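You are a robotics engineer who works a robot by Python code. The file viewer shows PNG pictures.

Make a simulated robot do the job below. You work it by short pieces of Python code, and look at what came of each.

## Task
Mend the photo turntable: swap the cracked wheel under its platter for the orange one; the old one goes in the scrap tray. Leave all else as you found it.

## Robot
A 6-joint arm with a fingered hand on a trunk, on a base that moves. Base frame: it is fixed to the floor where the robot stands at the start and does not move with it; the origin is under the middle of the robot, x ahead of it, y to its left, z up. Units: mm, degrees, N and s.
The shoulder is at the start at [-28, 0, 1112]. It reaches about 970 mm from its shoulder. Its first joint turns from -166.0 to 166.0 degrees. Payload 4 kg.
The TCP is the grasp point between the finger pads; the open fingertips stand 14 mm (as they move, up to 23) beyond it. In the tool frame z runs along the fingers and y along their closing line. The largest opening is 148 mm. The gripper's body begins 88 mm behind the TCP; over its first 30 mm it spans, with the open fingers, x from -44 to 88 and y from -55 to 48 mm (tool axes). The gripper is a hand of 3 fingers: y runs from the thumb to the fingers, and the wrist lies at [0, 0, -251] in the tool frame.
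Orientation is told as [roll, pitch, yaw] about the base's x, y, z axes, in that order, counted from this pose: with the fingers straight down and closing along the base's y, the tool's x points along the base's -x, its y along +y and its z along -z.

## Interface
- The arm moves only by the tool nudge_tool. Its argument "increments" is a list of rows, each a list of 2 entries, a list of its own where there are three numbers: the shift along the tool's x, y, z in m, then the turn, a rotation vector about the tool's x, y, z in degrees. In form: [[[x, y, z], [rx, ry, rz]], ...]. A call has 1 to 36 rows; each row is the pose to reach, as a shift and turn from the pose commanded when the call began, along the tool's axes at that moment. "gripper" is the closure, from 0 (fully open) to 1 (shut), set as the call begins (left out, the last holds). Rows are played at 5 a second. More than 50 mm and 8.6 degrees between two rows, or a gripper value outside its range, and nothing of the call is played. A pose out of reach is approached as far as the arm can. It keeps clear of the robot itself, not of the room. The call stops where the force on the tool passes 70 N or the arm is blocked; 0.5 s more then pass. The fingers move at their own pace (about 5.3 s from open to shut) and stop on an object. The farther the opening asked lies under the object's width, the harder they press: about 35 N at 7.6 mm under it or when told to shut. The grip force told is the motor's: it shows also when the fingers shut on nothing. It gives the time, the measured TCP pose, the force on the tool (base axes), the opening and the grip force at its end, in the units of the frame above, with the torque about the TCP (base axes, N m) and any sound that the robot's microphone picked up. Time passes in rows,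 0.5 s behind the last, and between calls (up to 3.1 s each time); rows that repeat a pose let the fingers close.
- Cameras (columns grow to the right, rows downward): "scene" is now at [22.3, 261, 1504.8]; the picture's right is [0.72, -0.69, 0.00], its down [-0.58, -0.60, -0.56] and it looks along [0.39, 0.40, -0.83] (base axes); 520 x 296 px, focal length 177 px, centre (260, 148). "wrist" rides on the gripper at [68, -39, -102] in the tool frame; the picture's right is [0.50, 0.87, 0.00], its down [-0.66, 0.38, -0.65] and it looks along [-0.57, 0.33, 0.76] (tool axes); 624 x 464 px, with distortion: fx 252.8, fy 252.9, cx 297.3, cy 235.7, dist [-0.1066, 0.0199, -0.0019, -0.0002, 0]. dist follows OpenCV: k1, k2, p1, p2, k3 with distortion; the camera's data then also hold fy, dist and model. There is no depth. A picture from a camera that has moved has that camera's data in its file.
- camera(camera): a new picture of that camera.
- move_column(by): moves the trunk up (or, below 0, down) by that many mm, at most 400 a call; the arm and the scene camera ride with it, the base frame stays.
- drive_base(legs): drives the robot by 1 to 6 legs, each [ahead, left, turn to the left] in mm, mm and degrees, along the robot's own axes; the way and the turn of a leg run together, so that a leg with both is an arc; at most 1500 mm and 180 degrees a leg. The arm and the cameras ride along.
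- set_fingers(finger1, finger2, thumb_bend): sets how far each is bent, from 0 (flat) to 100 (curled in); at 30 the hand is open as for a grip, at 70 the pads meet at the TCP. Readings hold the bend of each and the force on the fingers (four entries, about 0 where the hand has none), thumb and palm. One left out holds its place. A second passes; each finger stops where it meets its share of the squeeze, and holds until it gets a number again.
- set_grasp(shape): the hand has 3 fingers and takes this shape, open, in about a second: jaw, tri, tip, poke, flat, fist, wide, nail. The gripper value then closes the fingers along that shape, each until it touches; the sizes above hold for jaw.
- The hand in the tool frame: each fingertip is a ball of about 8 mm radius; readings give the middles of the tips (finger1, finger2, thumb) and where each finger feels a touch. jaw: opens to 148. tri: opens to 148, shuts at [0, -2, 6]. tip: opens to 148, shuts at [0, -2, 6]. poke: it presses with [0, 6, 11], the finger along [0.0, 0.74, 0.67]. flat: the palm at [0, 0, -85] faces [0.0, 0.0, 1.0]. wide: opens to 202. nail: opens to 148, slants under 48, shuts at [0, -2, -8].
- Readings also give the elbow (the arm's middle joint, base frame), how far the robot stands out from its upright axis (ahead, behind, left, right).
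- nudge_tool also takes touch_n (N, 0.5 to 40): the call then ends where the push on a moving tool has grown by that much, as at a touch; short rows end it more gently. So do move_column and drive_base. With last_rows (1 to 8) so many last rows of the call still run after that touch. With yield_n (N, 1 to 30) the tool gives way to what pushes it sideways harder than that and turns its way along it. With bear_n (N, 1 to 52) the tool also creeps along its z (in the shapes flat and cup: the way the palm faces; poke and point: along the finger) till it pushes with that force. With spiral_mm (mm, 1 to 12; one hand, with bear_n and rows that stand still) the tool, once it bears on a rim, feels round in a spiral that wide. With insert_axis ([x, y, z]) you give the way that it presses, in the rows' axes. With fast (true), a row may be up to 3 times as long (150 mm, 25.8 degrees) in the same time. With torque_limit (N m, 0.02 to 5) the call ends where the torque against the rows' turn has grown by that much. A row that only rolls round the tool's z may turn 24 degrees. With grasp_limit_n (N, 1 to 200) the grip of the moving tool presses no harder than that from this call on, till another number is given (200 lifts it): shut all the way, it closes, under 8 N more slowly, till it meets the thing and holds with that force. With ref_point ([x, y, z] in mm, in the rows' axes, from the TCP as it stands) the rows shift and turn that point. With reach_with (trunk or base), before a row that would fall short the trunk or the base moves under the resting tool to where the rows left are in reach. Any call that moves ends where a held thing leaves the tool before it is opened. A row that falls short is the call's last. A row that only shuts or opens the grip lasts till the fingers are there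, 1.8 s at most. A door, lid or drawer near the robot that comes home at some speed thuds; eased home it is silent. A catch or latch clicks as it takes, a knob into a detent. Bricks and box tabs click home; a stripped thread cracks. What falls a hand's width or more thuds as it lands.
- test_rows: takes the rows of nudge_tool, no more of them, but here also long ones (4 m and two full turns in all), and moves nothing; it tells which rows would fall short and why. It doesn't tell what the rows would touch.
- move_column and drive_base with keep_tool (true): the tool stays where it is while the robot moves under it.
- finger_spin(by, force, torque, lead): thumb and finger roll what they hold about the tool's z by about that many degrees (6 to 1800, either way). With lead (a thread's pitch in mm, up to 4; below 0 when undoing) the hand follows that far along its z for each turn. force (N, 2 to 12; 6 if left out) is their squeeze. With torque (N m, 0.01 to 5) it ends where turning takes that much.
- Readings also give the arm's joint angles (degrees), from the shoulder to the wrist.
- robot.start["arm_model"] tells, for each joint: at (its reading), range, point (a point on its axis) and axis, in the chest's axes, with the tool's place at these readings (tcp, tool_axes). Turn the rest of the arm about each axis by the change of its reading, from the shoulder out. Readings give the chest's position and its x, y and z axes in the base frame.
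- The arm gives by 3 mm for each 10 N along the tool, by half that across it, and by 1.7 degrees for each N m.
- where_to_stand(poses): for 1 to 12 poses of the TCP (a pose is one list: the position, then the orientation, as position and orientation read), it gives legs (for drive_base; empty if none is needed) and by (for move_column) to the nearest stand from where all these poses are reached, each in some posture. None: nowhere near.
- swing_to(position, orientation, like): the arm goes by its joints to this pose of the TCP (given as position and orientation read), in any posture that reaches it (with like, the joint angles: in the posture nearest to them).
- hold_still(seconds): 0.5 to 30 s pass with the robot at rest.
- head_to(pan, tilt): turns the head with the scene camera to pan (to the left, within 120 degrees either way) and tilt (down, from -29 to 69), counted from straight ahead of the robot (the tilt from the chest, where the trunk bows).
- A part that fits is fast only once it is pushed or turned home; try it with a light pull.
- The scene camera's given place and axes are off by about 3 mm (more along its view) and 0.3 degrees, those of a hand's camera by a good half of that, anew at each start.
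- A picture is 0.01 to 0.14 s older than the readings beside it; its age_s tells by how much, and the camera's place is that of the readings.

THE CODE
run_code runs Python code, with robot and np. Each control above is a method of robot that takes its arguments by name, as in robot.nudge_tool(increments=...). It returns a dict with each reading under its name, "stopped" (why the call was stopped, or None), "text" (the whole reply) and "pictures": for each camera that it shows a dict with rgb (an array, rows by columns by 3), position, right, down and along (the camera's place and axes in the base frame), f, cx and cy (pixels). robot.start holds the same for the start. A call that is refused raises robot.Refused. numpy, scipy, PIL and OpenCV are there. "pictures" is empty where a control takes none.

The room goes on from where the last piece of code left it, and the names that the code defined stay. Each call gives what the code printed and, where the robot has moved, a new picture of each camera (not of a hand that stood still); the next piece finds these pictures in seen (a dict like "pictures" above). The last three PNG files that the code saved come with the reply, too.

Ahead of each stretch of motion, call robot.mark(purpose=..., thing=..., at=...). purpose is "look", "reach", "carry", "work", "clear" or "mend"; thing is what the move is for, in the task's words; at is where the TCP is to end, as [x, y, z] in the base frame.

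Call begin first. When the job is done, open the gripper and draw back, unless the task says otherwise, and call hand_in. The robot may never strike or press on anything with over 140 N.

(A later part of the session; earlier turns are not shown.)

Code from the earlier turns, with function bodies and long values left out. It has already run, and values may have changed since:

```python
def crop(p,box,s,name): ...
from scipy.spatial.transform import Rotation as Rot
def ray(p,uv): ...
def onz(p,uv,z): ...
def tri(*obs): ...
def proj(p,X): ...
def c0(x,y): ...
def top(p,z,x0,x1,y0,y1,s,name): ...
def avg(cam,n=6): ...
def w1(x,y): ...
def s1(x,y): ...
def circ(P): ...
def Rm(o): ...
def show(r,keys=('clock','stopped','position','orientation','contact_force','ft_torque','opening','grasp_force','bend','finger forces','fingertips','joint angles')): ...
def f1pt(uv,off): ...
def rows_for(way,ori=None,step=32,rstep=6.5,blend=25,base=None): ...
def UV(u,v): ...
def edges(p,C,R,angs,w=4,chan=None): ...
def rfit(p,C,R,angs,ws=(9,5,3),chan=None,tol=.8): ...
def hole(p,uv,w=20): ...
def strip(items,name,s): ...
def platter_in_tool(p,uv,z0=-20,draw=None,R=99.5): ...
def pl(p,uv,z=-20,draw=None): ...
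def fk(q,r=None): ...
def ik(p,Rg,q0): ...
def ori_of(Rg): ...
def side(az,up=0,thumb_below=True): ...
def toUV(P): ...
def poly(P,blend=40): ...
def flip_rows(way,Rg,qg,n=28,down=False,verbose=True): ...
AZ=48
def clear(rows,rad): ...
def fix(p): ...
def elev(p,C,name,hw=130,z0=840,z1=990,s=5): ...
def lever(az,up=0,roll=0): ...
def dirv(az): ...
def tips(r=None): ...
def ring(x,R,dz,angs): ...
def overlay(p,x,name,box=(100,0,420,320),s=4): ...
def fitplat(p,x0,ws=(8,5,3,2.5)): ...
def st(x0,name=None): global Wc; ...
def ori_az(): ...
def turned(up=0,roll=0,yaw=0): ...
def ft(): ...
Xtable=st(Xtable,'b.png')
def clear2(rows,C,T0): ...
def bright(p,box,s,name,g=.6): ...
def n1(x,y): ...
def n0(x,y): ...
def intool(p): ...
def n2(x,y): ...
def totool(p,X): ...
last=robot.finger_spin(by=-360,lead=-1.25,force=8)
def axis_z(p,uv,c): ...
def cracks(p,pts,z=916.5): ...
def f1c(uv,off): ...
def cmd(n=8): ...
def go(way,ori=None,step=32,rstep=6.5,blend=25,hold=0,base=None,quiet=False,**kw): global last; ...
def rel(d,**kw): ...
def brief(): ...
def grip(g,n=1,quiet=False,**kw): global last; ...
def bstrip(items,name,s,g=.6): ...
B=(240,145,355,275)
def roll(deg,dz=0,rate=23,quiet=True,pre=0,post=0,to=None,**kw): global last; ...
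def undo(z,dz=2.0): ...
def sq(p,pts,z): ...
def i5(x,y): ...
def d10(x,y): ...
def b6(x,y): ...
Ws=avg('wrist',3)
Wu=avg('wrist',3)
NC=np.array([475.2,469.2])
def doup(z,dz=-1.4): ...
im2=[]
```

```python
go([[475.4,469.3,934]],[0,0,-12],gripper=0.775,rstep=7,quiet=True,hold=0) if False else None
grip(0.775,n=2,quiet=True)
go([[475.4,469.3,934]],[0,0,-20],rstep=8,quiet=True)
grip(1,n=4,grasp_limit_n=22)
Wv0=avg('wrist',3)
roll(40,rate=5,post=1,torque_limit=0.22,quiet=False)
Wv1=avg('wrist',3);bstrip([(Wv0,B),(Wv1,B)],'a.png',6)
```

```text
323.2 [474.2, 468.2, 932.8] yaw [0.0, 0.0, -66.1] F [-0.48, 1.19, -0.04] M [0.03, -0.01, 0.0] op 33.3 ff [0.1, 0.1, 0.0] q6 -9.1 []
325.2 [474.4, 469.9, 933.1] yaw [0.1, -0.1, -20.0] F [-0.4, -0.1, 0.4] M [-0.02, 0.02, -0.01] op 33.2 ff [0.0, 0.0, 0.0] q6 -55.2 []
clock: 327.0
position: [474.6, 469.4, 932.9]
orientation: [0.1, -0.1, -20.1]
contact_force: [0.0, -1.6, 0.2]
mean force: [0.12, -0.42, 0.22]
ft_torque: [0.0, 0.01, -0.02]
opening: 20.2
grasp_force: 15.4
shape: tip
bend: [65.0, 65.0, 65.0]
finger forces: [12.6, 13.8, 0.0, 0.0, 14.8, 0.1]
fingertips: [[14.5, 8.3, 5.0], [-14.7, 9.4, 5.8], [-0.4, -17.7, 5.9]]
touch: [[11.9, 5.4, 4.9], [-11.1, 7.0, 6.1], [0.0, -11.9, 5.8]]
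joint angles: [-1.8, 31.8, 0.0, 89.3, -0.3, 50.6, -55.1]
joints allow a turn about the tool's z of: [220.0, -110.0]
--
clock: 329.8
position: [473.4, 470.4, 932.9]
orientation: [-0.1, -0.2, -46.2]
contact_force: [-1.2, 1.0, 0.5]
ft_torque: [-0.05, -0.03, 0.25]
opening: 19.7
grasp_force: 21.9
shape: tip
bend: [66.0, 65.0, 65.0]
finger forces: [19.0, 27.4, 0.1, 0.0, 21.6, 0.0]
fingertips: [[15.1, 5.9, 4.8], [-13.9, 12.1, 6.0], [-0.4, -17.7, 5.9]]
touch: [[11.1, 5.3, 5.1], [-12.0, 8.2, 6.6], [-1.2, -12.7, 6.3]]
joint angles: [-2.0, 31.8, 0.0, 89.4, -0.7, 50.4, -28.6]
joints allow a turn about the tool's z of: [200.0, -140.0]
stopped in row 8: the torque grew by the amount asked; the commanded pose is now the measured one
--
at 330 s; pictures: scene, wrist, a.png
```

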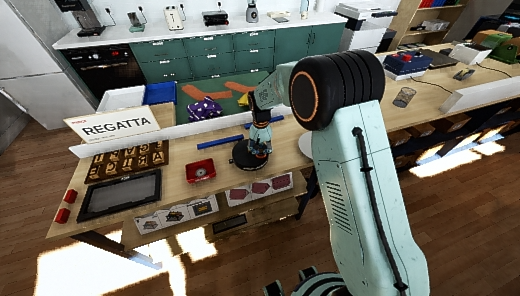

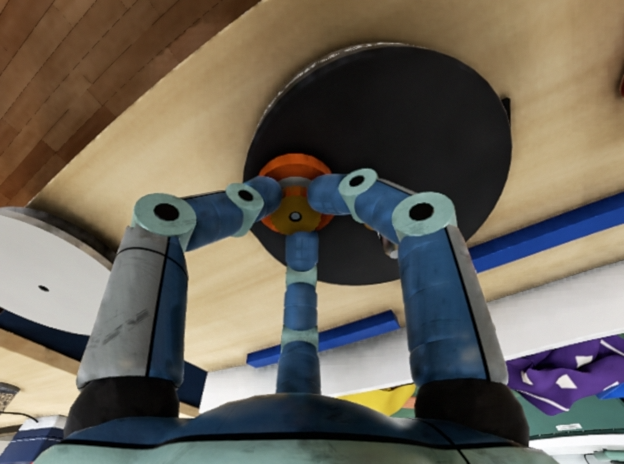

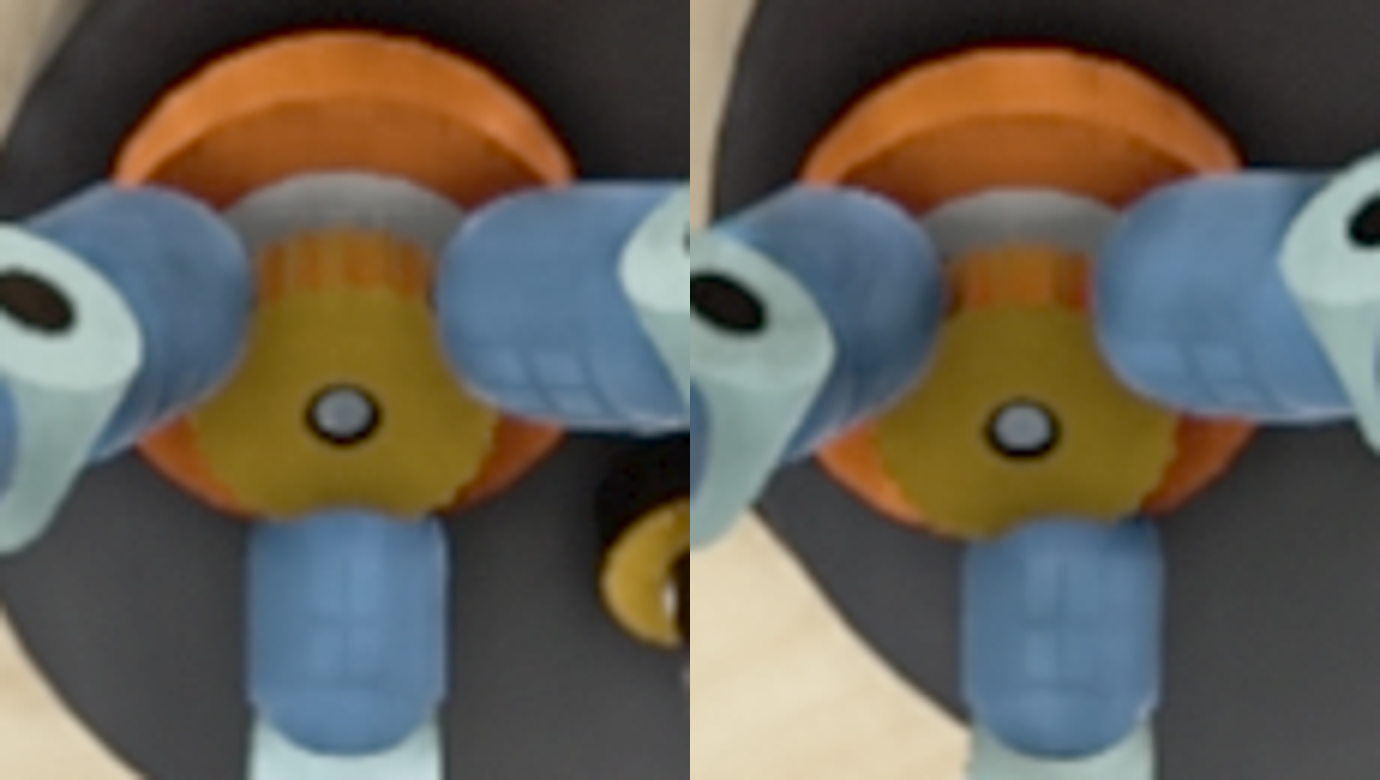

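```python
roll(8,rate=3,post=1,torque_limit=0.1)
robot.mark(purpose='clear',thing='thumb nut',at=[475,469,975])
grip(0.77,n=2,quiet=True)
go([[475.4,469.3,972]],[0,0,-40],step=18,quiet=True)
Ww=avg('wrist',4);bright(Ww,(230,90,410,260),7,'a.png')
```

```text
331.5 [470.2, 465.9, 933.3] yaw [-0.4, 0.0, -54.7] F [-10.4, -9.6, 1.1] M [-0.06, 0.0, -0.05] op 13.6 ff [0.0, 0.0, 22.4] q6 -20.5 []
334.0 [471.3, 461.4, 940.4] yaw [-0.3, -0.1, -54.8] F [-0.87, -5.06, 8.68] M [0.18, -0.04, -0.05] op 35.2 ff [18.1, 0.0, 0.0] q6 -20.8 []
335.4 [476.3, 469.9, 972.0] yaw [0.1, -0.2, -40.3] F [-0.3, -0.2, 0.0] M [0.03, -0.02, 0.02] op 34.0 ff [0.1, 0.1, 0.0] q6 -34.9 []
at 335 s; pictures: scene, wrist, a.png
```

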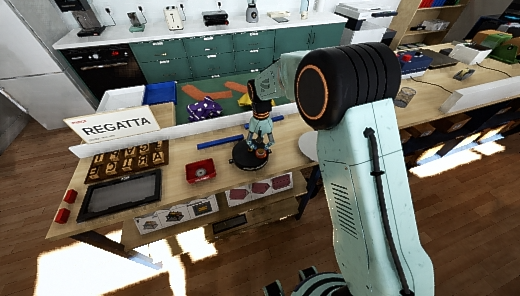

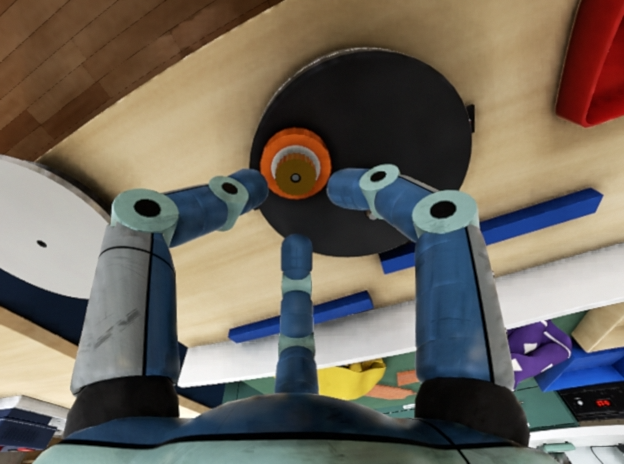

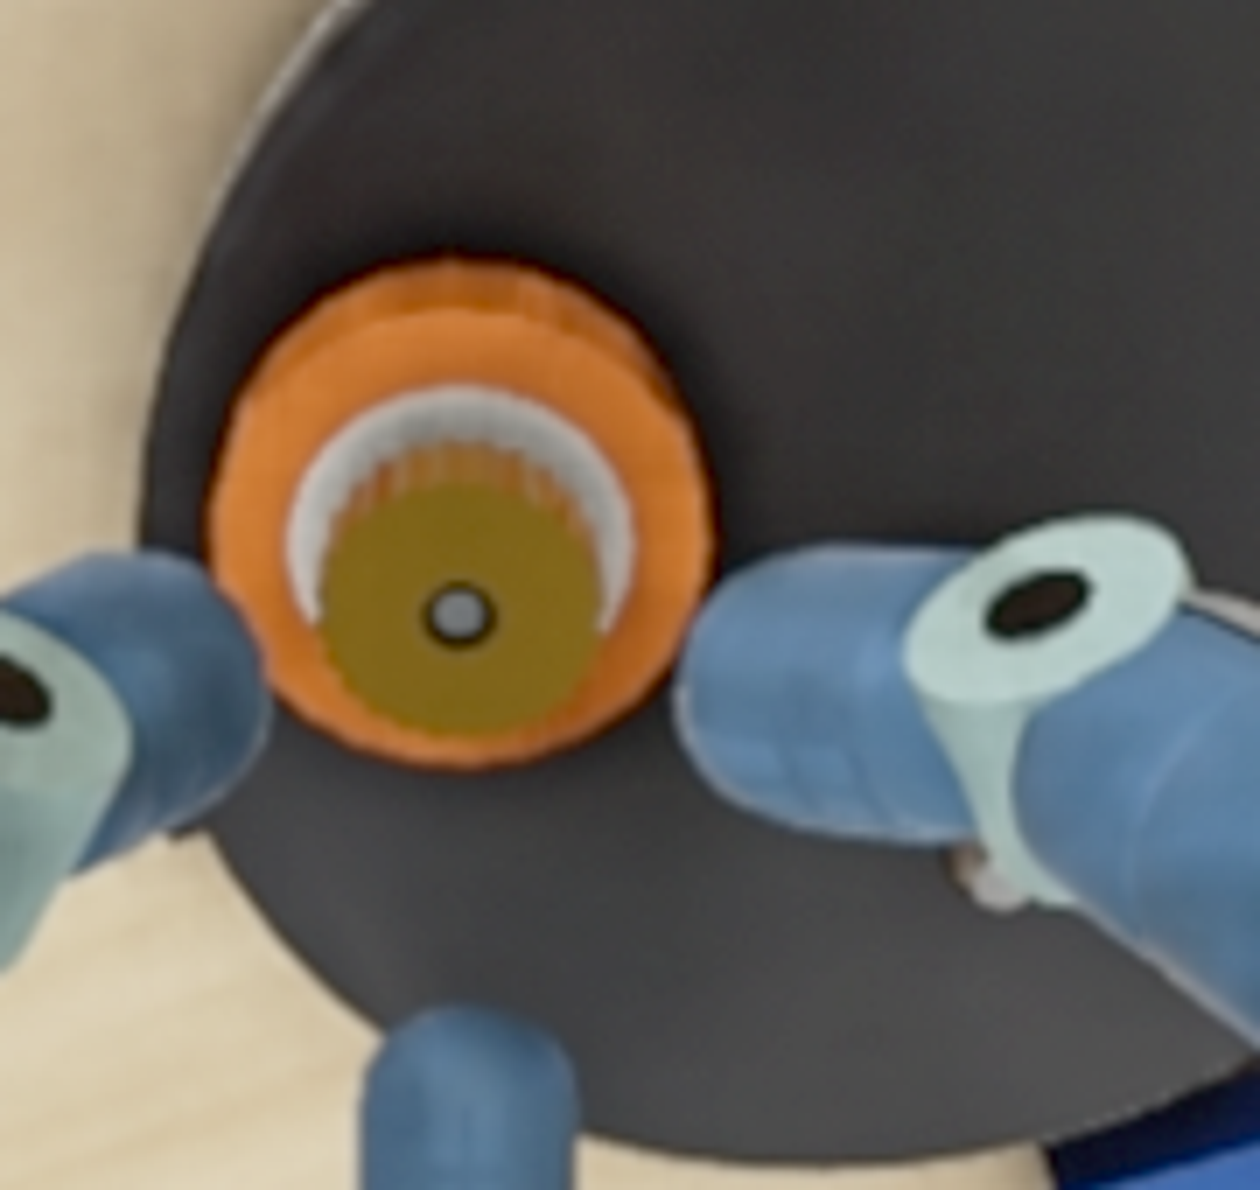

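```python
robot.mark(purpose='mend',thing='thumb nut',at=[475,469,933])
go([[475.3,469.3,945],[475.3,469.3,933.4]],[0,0,-12],step=8,quiet=True,touch_n=3)
grip(1,n=5,grasp_limit_n=16)
Wv0=avg('wrist',3)
roll(36,rate=5,torque_limit=0.18,quiet=False)
Wv1=avg('wrist',3);bstrip([(Wv0,B),(Wv1,B)],'a.png',6)
```

```text
337.5 [476.4, 469.0, 934.1] yaw [-0.1, 0.2, -12.2] F [-0.4, -0.9, -0.2] M [0.02, -0.01, 0.01] op 34.0 ff [0.0, 0.0, 0.1] q6 -63.3 []
clock: 339.7
position: [476.6, 469.3, 933.9]
orientation: [-0.1, 0.2, -12.2]
contact_force: [0.6, -1.8, -0.4]
mean force: [-0.27, -1.29, 0.24]
ft_torque: [-0.02, 0.0, 0.06]
opening: 19.8
grasp_force: 16.2
shape: tip
bend: [65.0, 66.0, 65.0]
finger forces: [13.8, 13.3, 0.1, 0.0, 16.2, 0.0]
fingertips: [[16.0, 8.9, 5.0], [-15.2, 9.6, 4.7], [0.4, -17.4, 6.7]]
touch: [[12.2, 7.1, 4.7], [-9.7, 5.9, 5.5], [1.5, -13.9, 6.3]]
joint angles: [-1.7, 32.0, 0.0, 88.8, -0.3, 50.9, -63.3]
joints allow a turn about the tool's z of: [230.0, -110.0]
--
clock: 342.4
position: [474.9, 469.0, 932.7]
orientation: [0.2, 0.0, -41.8]
contact_force: [-0.7, -1.3, 0.6]
ft_torque: [-0.01, -0.02, 0.2]
opening: 20.9
grasp_force: 15.6
shape: tip
bend: [65.0, 66.0, 65.0]
finger forces: [15.0, 16.0, 0.1, 0.0, 17.3, 0.0]
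fingertips: [[17.2, 7.4, 4.5], [-13.7, 10.6, 5.5], [0.4, -17.4, 6.7]]
touch: [[11.7, 5.8, 4.8], [-10.0, 7.1, 4.8], [1.2, -13.0, 6.7]]
joint angles: [-1.7, 31.9, 0.0, 89.2, -0.2, 50.5, -33.7]
joints allow a turn about the tool's z of: [200.0, -140.0]
stopped in row 8: the torque grew by the amount asked; the commanded pose is now the measured one
--
at 342 s; pictures: scene, wrist, a.png
```

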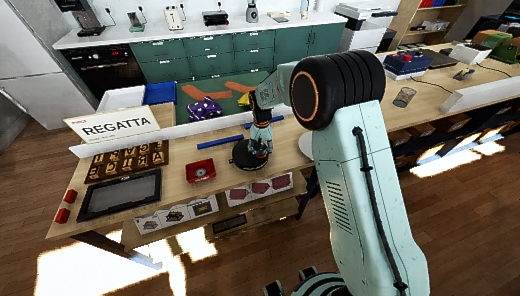

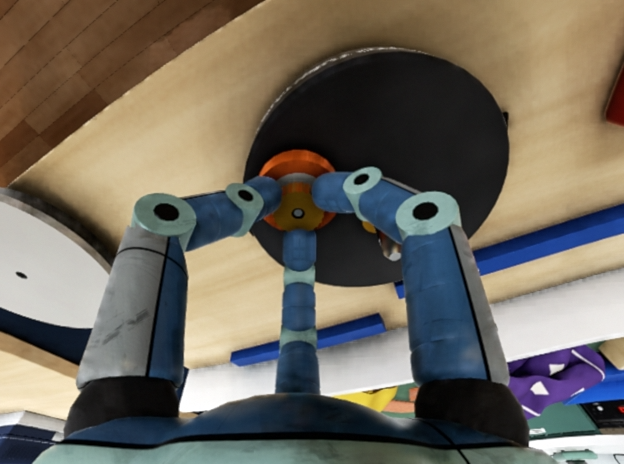

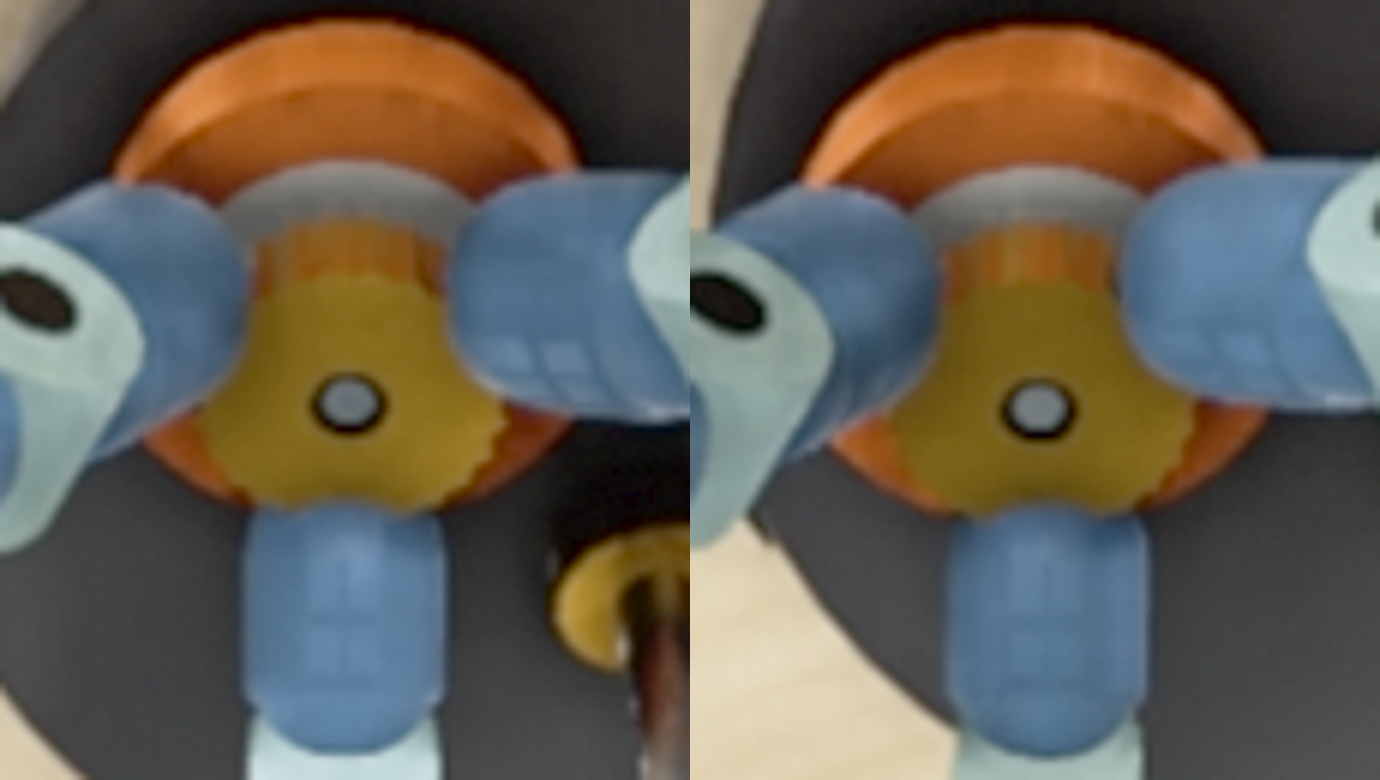

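```python
robot.mark(purpose='clear',thing='thumb nut',at=[475,469,965])
grip(0.77,n=2,quiet=True,grasp_limit_n=200)
go([[475.4,469.3,965]],[0,0,-42],step=18,quiet=True)
Ww=avg('wrist',4);bright(Ww,(230,90,410,260),6,'a.png')
G=fix(Ww);uv=proj(G,Xtable[:3])[0];print(uv,onz(G,hole(Ww,uv,14),891))
Xtable=np.array([517.6,180.2,891,0,0])
pg=np.r_[Xtable[:2],904]-125*dirv(AZ)
rows=flip_rows([[468,410,1005],pg-10*dirv(AZ)+[0,0,95],pg],lever(AZ),[61,65,0,88,-92,-98,82],n=32,verbose=False)
print(robot.test_rows(increments=rows)['text'])
clear2(rows,Xtable,[[61,35,6],[-61,35,6],[0,-71,6]])
```

```text
343.6 [474.9, 469.1, 932.7] yaw [0.1, 0.0, -42.2] F [0.08, -0.43, -0.11] M [0.0, 0.0, -0.01] op 34.9 ff [0.0, 0.0, 0.0] q6 -33.3 []
344.7 [475.9, 468.2, 963.5] yaw [0.2, 0.0, -42.2] F [0.1, -0.2, -0.4] M [0.0, -0.04, 0.0] op 34.9 ff [0.0, 0.1, 0.1] q6 -33.3 []
[ 46.51 254.8 ] [516.08 179.44 891.  ]
every row is in reach
fingertips at the last pose, as now bent (base frame): [[438.0, 92.0, 933.0], [455.0, 77.0, 895.0], [423.0, 107.0, 895.0]]
0 [475. 464. 967.] [266. 182. 165. 292.] 959.0 2.1
1 [474. 455. 973.] [260. 175. 163. 292.] 963.0 4.3
2 [472. 442. 982.] [251. 165. 160. 291.] 967.0 6.4
3 [471. 429. 991.] [242. 157. 158. 290.] 972.0 6.5
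4 [469. 414. 997.] [232. 150. 154. 287.] 974.0 6.5
5 [ 467.  399. 1002.] [221. 143. 148. 283.] 974.0 6.4
6 [ 465.  383. 1004.] [209. 137. 141. 276.] 972.0 6.3
7 [ 463.  368. 1004.] [196. 131. 134. 268.] 968.0 6.2
8 [ 461.  352. 1004.] [183. 128. 125. 260.] 965.0 6.1
9 [ 459.  336. 1004.] [172. 127. 117. 251.] 961.0 6.1
10 [ 457.  320. 1003.] [162. 126. 109. 242.] 958.0 6.1
11 [ 455.  304. 1003.] [154. 125. 100. 234.] 955.0 6.0
12 [ 453.  288. 1003.] [148. 123.  92. 226.] 952.0 6.0
13 [ 451.  272. 1002.] [145. 121.  84. 218.] 950.0 5.9
14 [ 449.  256. 1002.] [145. 119.  75. 209.] 949.0 4.7
15 [ 447.  240. 1002.] [146. 118.  67. 201.] 947.0 3.3
16 [ 445.  224. 1001.] [148. 117.  61. 194.] 945.0 3.0
17 [ 443.  208. 1001.] [151. 116.  56. 187.] 944.0 2.8
18 [ 441.  192. 1001.] [153. 114.  53. 182.] 943.0 2.9
19 [ 439.  176. 1001.] [156. 112.  52. 179.] 942.0 3.1
20 [ 437.  161. 1000.] [158. 110.  52. 177.] 942.0 3.4
21 [ 435.  145. 1000.] [161. 110.  52. 176.] 943.0 3.9
22 [ 433.  129. 1000.] [164. 110.  53. 177.] 944.0 4.3
23 [431. 113. 999.] [166. 112.  54. 179.] 944.0 4.8
24 [430.  98. 994.] [164. 111.  53. 180.] 942.0 5.3
25 [429.  87. 983.] [156. 103.  47. 177.] 933.0 6.1
26 [429.  83. 968.] [143.  88.  38. 172.] 921.0 7.0
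27 [430.  84. 952.] [129.  70.  31. 166.] 908.0 7.5
28 [432.  85. 936.] [114.  55.  28. 161.] 895.0 7.5
29 [433.  86. 920.] [100.  43.  31. 156.] 882.0 7.4
30 [434.  87. 909.] [ 90.  37.  33. 154.] 873.0 4.8
31 [434.  87. 904.] [ 85.  34.  34. 153.] 868.0 2.3
at 345 s; pictures: scene, wrist, a.png
```

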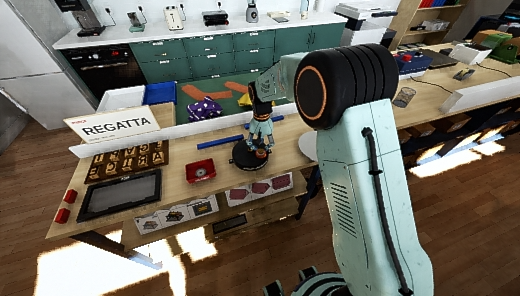

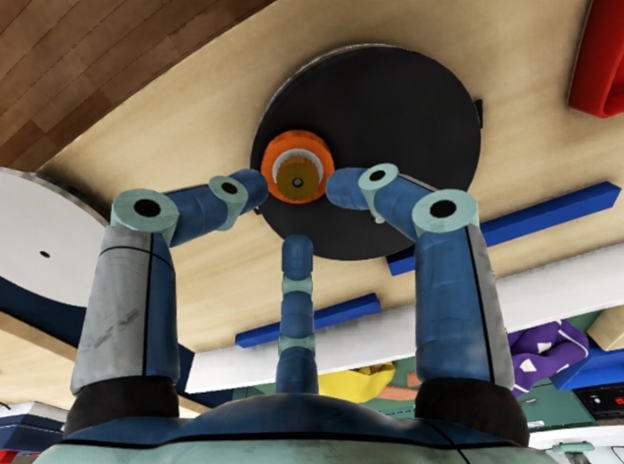

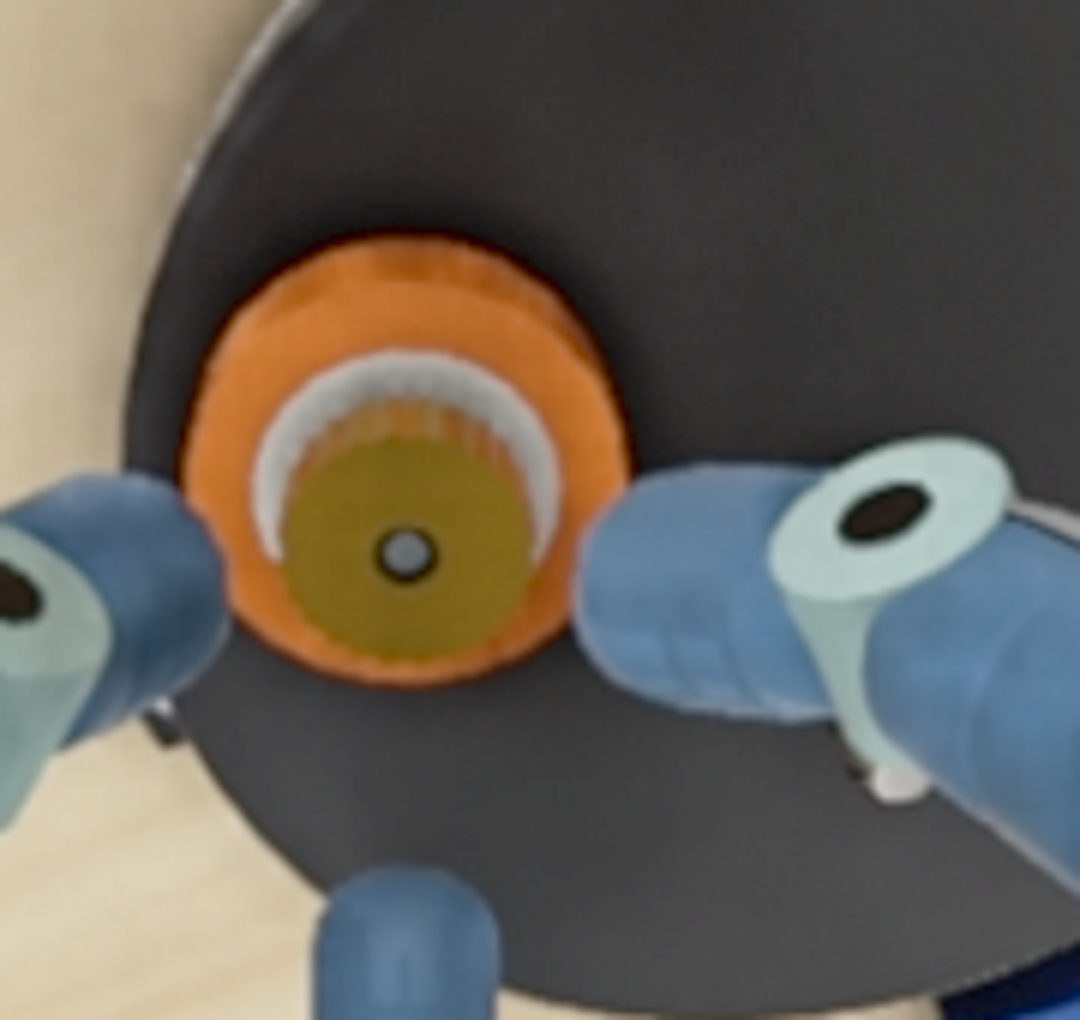

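```python
robot.mark(purpose='reach',thing='platter',at=[470,127,911])
r=robot.set_fingers(finger1=74,finger2=37,thumb_bend=37)
last=robot.nudge_tool(increments=rows);show(last)
X=st(Xtable,'a.png');print(tips())
```

```text
clock: 352.5
position: [433.5, 87.9, 908.2]
orientation: [89.8, 59.9, -41.9]
contact_force: [-0.4, -0.1, -0.4]
ft_torque: [-0.01, 0.0, 0.0]
opening: 54.7
grasp_force: 0.0
shape: fingers
bend: [74.0, 37.0, 41.0]
finger forces: [0.1, 0.1, 0.0, 0.0, 0.1, 0.0]
fingertips: [[1.6, 1.2, 1.3], [-59.0, 33.9, 6.0], [0.2, -69.3, 5.6]]
joint angles: [62.1, 65.8, 0.0, 85.6, -93.8, -99.6, 83.7]
joints allow a turn about the tool's z of: [80.0, -250.0]
--
platter [517.92 182.13 892.62   0.37  -0.74] 0.39 far side up 0.8, left up -0.3 tip r [124.96 134.25 135.44] tip dz [ 19.25 -17.16 -17.06]
[[434.54  88.72 910.18]
 [481.43  53.12 874.15]
 [392.37 132.01 873.61]]
at 352 s; pictures: scene, wrist, a.png
```

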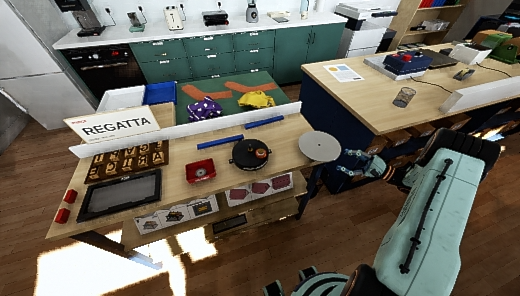

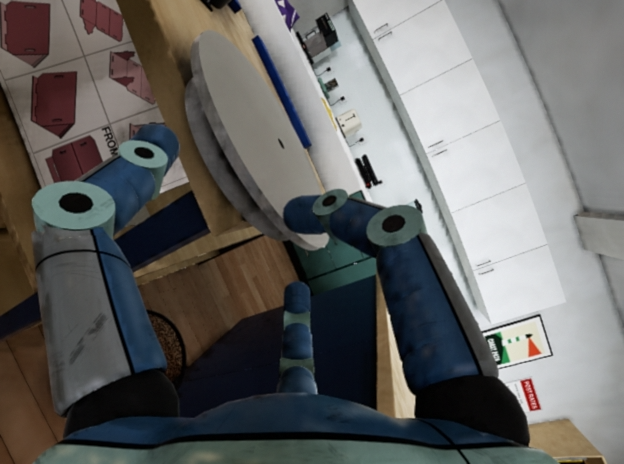

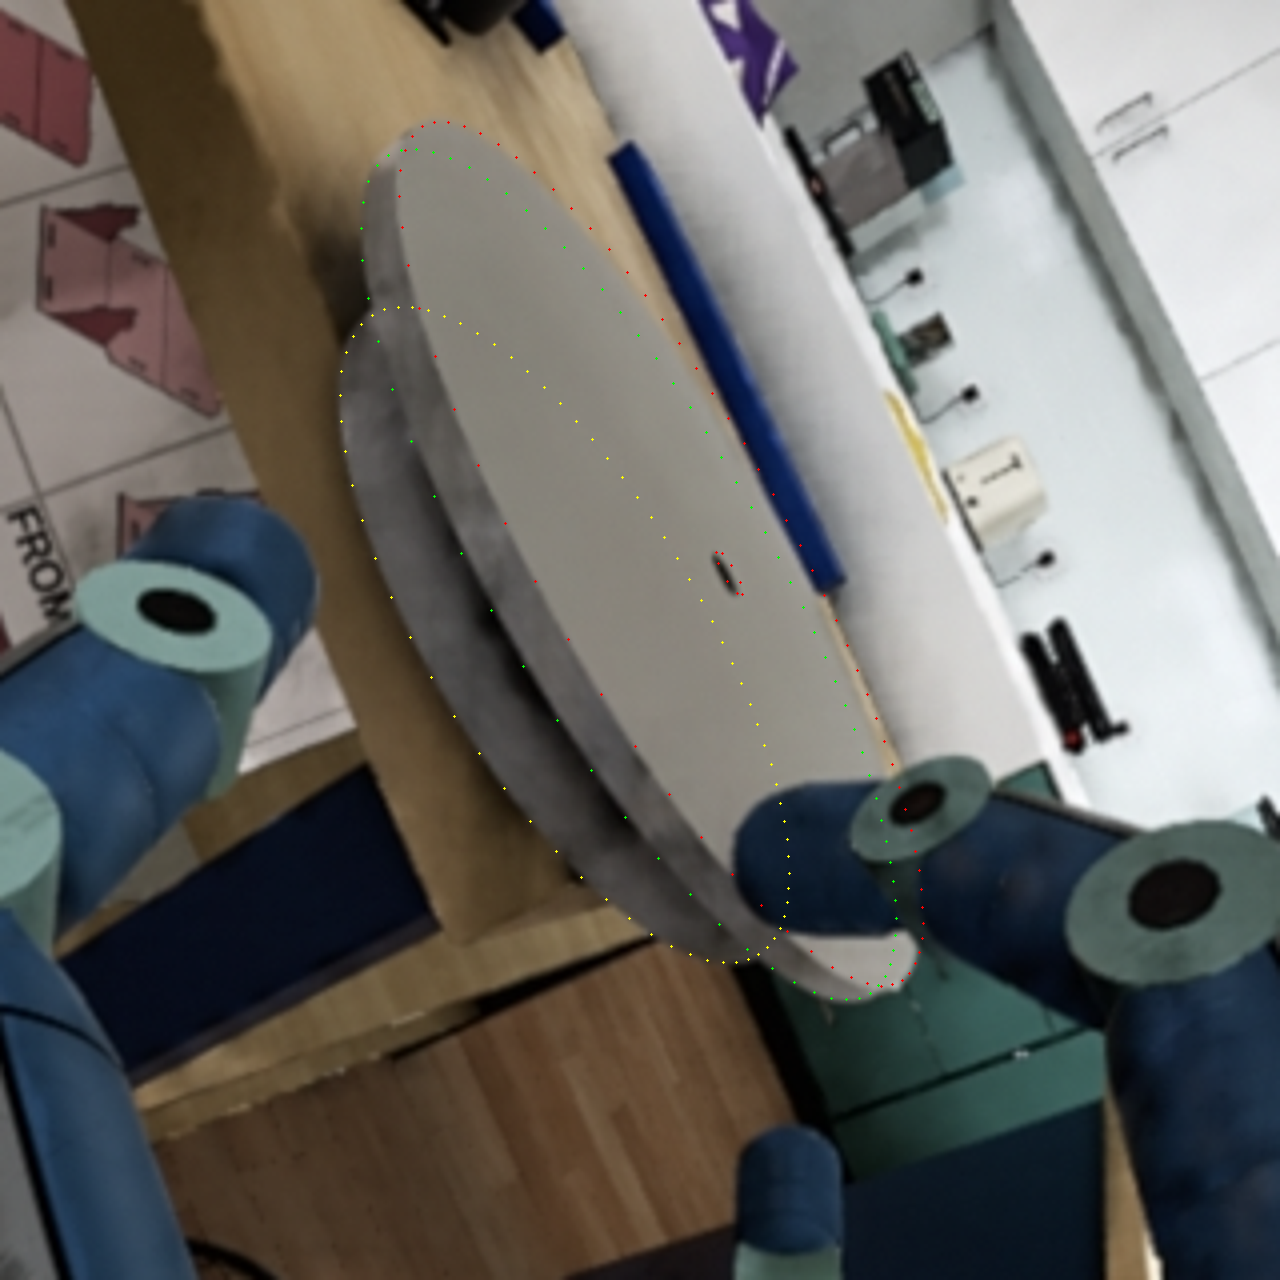

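```python
Xtable=np.array([517.7,181.3,891.3,0,0])
p=np.r_[Xtable[:2],905.5]-72*dirv(AZ)
go([p-30*dirv(AZ),p,p+[0,0,4.7]],ori_of(lever(AZ)),step=6,blend=3,touch_n=3)
X=st(Xtable)
```

```text
clock: 355.5
position: [469.1, 128.6, 909.9]
orientation: [89.7, 59.9, -42.1]
contact_force: [0.2, 0.0, -0.4]
ft_torque: [0.01, 0.01, 0.03]
opening: 54.7
grasp_force: 0.0
shape: fingers
bend: [74.0, 37.0, 41.0]
finger forces: [0.0, 0.0, 0.1, 0.1, 0.1, 0.0]
fingertips: [[1.6, 1.2, 1.3], [-59.4, 35.6, 5.9], [0.2, -69.3, 5.6]]
joint angles: [56.6, 64.4, 0.0, 87.5, -88.9, -96.9, 83.4]
joints allow a turn about the tool's z of: [80.0, -250.0]
--
platter [517.29 181.39 893.23   0.89  -0.81] 0.54 far side up 1.2, left up -0.0 tip r [69.76 89.13 89.94] tip dz [ 20.12 -15.51 -16.53]
at 356 s; pictures: scene, wrist
```

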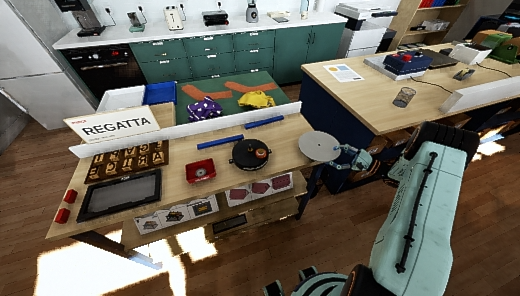

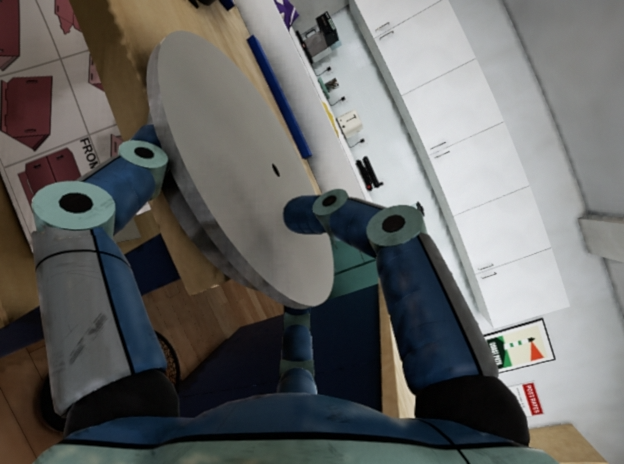

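```python
last=robot.set_fingers(finger1=85,finger2=38,thumb_bend=39);show(last);ft()
X=st(Xtable)
```

```text
clock: 356.7
position: [470.3, 128.5, 911.2]
orientation: [89.6, 59.7, -42.2]
contact_force: [1.5, -0.3, 2.2]
mean force: [0.24, -0.01, 0.47]
ft_torque: [-0.04, 0.05, -0.04]
opening: 53.0
grasp_force: 3.0
shape: fingers
bend: [85.0, 38.0, 39.0]
finger forces: [4.4, 1.6, 0.0, 0.0, 0.5, 0.0]
fingertips: [[-11.2, -7.3, -18.7], [-57.7, 32.1, 4.9], [0.2, -69.3, 5.6]]
touch: [[-16.3, -10.6, -14.1], [-54.8, 29.0, 8.6], [-0.3, -64.7, 6.1]]
joint angles: [56.6, 64.3, 0.0, 87.5, -88.8, -96.8, 83.4]
--
F fwd,left,up [ 0.15 -0.19  0.47] M [ 0.01  0.06 -0.04] hand pitch -0.2 az 48.1
platter [514.48 182.83 893.5    0.76  -0.85] 0.44 far side up 1.1, left up -0.1 tip r [88.63 88.89 86.05] tip dz [  6.16 -14.78 -15.71]
at 357 s; pictures: scene, wrist
```

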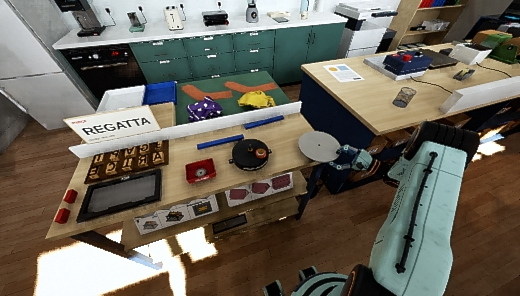

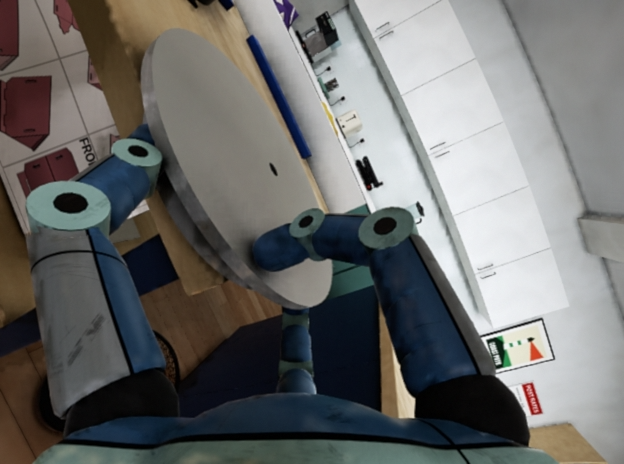

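```python
robot.mark(purpose='carry',thing='platter',at=[452,459,960])
rel([0,0,9],ori=ori_of(lever(AZ,7)),step=2,rstep=1.5,hold=3);ft()
X=st(np.r_[np.array(last['position'])+74*dirv(AZ)+[0,0,-17],0,0],'a.png')
```

```text
clock: 358.9
position: [469.0, 127.9, 920.1]
orientation: [103.5, 59.4, -30.3]
contact_force: [0.3, 0.4, -3.8]
mean force: [0.13, -0.25, -2.5]
ft_torque: [-0.14, 0.14, 0.03]
opening: 55.1
grasp_force: 9.6
shape: fingers
bend: [85.0, 38.0, 37.0]
finger forces: [8.2, 6.3, 0.0, 0.0, 5.3, 0.0]
fingertips: [[-10.8, -6.7, -18.0], [-57.7, 33.0, 5.2], [-0.3, -70.7, 7.6]]
touch: [[-18.3, -7.6, -14.1], [-53.3, 34.9, 6.6], [5.9, -67.8, 6.4]]
joint angles: [56.1, 67.2, 0.0, 85.5, -85.7, -103.1, 83.2]
joints allow a turn about the tool's z of: [90.0, -250.0]
--
F fwd,left,up [-0.1  -0.26 -2.5 ] M [0.01 0.2  0.03] hand pitch 6.8 az 48.0
platter [519.71 183.31 899.79  -0.03  -0.81] 0.41 far side up 0.5, left up -0.6 tip r [91.42 86.99 88.67] tip dz [  6.39 -12.42 -12.79]
at 359 s; pictures: scene, wrist, a.png
```

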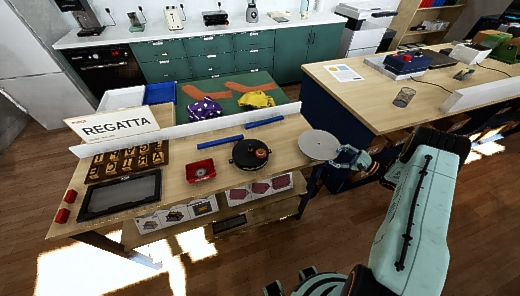

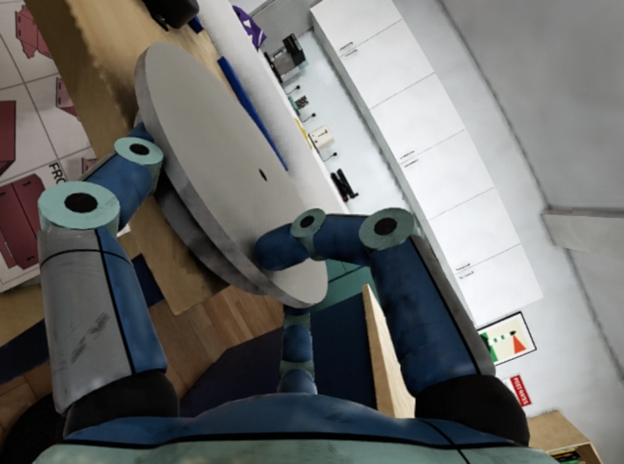

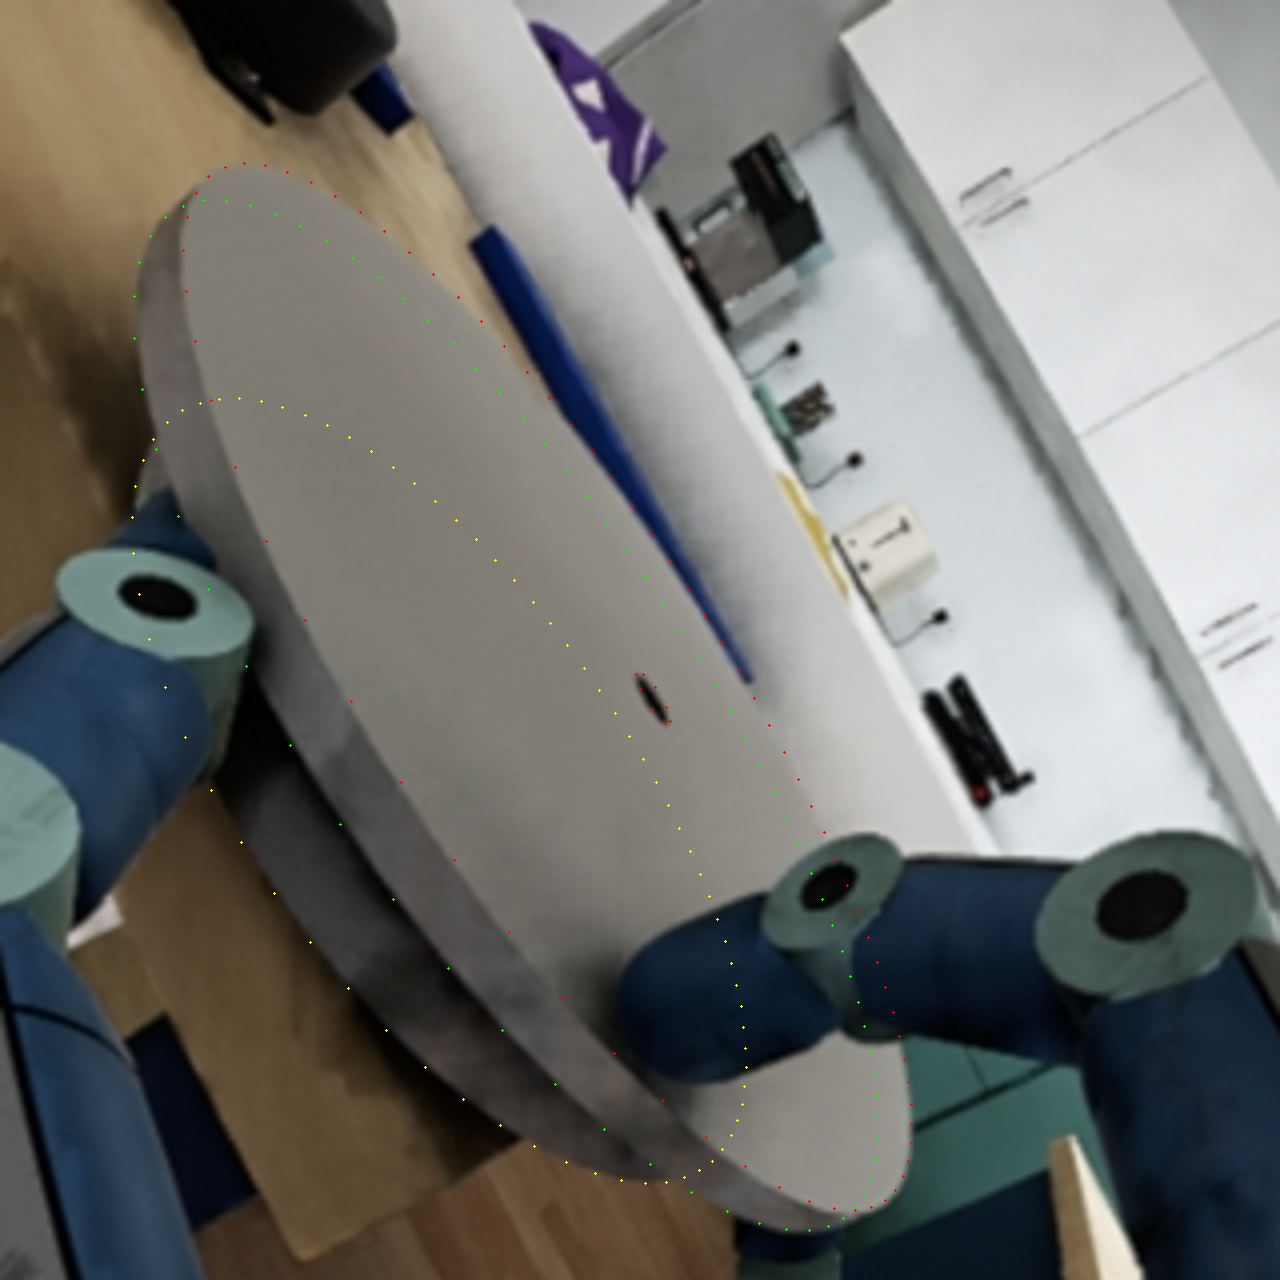

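```python
c=cmd();off=X[:3]-c['position'];print(off)
p=np.r_[np.array([502,514.8])-off[:2],1016]
way=[c['position']+[0,10,70],[460,270,1020],p]
t=robot.test_rows(increments=rows_for(way,ori_of(lever(AZ,6.5,.5)),step=20,blend=45,base=c))['text'];print(t)
if t.startswith('every'):
    go(way,ori_of(lever(AZ,6.5,.5)),step=20,blend=45,hold=2,base=c);ft()
    X=st(np.r_[np.array(last['position'])+off,0,0],'a.png')
```

```text
[ 50.28  55.45 -19.35]
every row is in reach
fingertips at the last pose, as now bent (base frame): [[441.0, 447.0, 1001.0], [500.0, 428.0, 983.0], [413.0, 509.0, 982.0]]
clock: 363.9
position: [451.6, 460.0, 1016.8]
orientation: [103.4, 59.4, -30.4]
contact_force: [-0.2, 0.7, -2.2]
mean force: [-0.04, -0.18, -2.83]
ft_torque: [-0.15, 0.17, 0.0]
opening: 45.4
grasp_force: 11.6
shape: fingers
bend: [83.0, 38.0, 42.0]
finger forces: [10.1, 6.6, 0.0, 0.1, 6.7, 0.1]
fingertips: [[-9.4, -6.5, -14.1], [-57.2, 35.6, 5.8], [-0.1, -64.2, 5.4]]
touch: [[-14.5, -9.7, -10.0], [-51.5, 37.2, 7.3], [5.0, -61.2, 7.4]]
joint angles: [20.5, 41.0, 0.0, 128.9, -55.1, -97.9, 63.6]
joints allow a turn about the tool's z of: [100.0, -230.0]
--
F fwd,left,up [-0.16 -0.09 -2.83] M [0.03 0.23 0.  ] hand pitch 6.8 az 48.0
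platter [ 505.93  516.47 1002.22    2.29   -1.9 ] 0.34 far side up 3.0, left up 0.1 tip r [90.84 89.81 90.98] tip dz [  6.32 -12.64 -13.17]
at 364 s; pictures: scene, wrist, a.png
```

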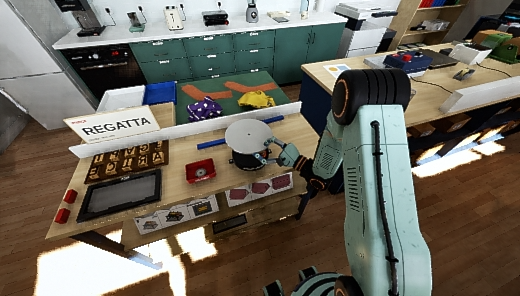

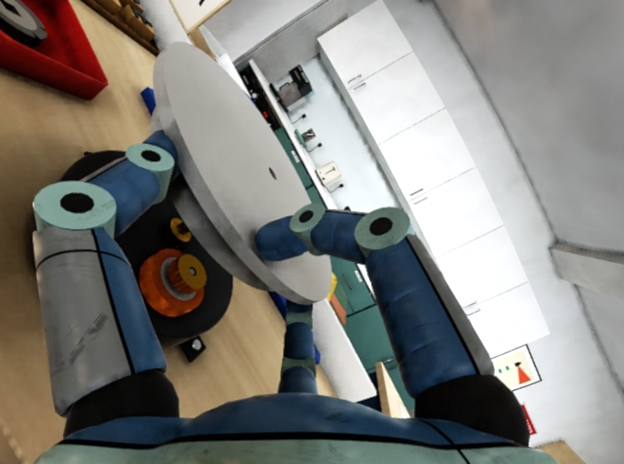

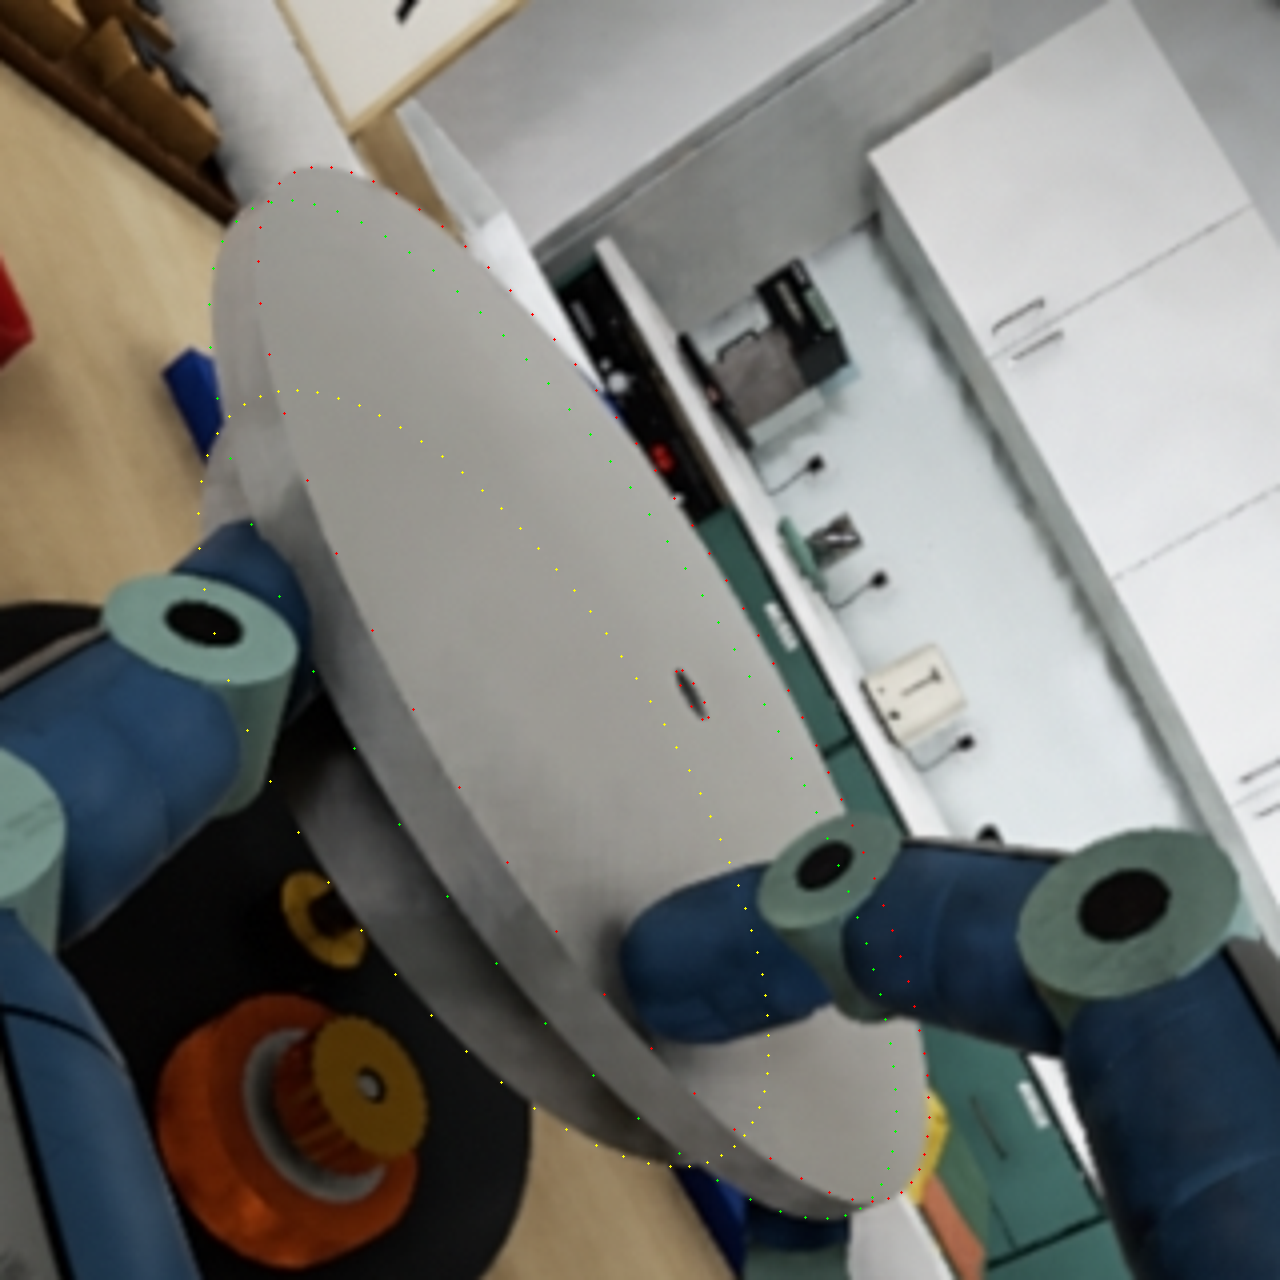

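```python
SP=np.array([501.8,515.2])
def align(X,z,xy=SP,**kw):
    c=cmd();dR=Rot.from_rotvec([-X[3],-X[4],0],degrees=True).as_matrix()
    p=np.r_[xy,z]+dR@(c['position']-X[:3])
    go([p],ori_of(dR@Rm(c['orientation'])),base=c,**kw);ft()
align(X,981,step=5,rstep=1,hold=2,touch_n=3)
X=st(np.r_[SP,981,0,0],'a.png')
```

```text
clock: 365.7
position: [448.9, 459.8, 999.4]
orientation: [97.5, 59.8, -35.5]
contact_force: [-0.3, -0.2, -3.2]
mean force: [0.16, 0.22, -3.12]
ft_torque: [-0.15, 0.16, 0.02]
opening: 45.3
grasp_force: 11.9
shape: fingers
bend: [83.0, 38.0, 42.0]
finger forces: [10.1, 6.6, 0.1, 0.0, 6.7, 0.1]
fingertips: [[-8.5, -6.5, -15.0], [-57.2, 35.6, 5.8], [0.3, -62.1, 6.0]]
touch: [[-15.0, -10.1, -11.4], [-52.1, 36.9, 7.1], [4.8, -61.1, 7.4]]
joint angles: [20.9, 41.7, 0.0, 129.2, -55.8, -95.4, 62.8]
joints allow a turn about the tool's z of: [110.0, -230.0]
--
F fwd,left,up [ 0.27  0.03 -3.12] M [0.02 0.22 0.02] hand pitch 3.8 az 48.0
platter [502.81 514.88 981.36  -0.29   0.07] 0.37 far side up -0.3, left up -0.1 tip r [91.42 89.02 89.58] tip dz [  6.06 -13.72 -12.45]
at 366 s; pictures: scene, wrist, a.png
```

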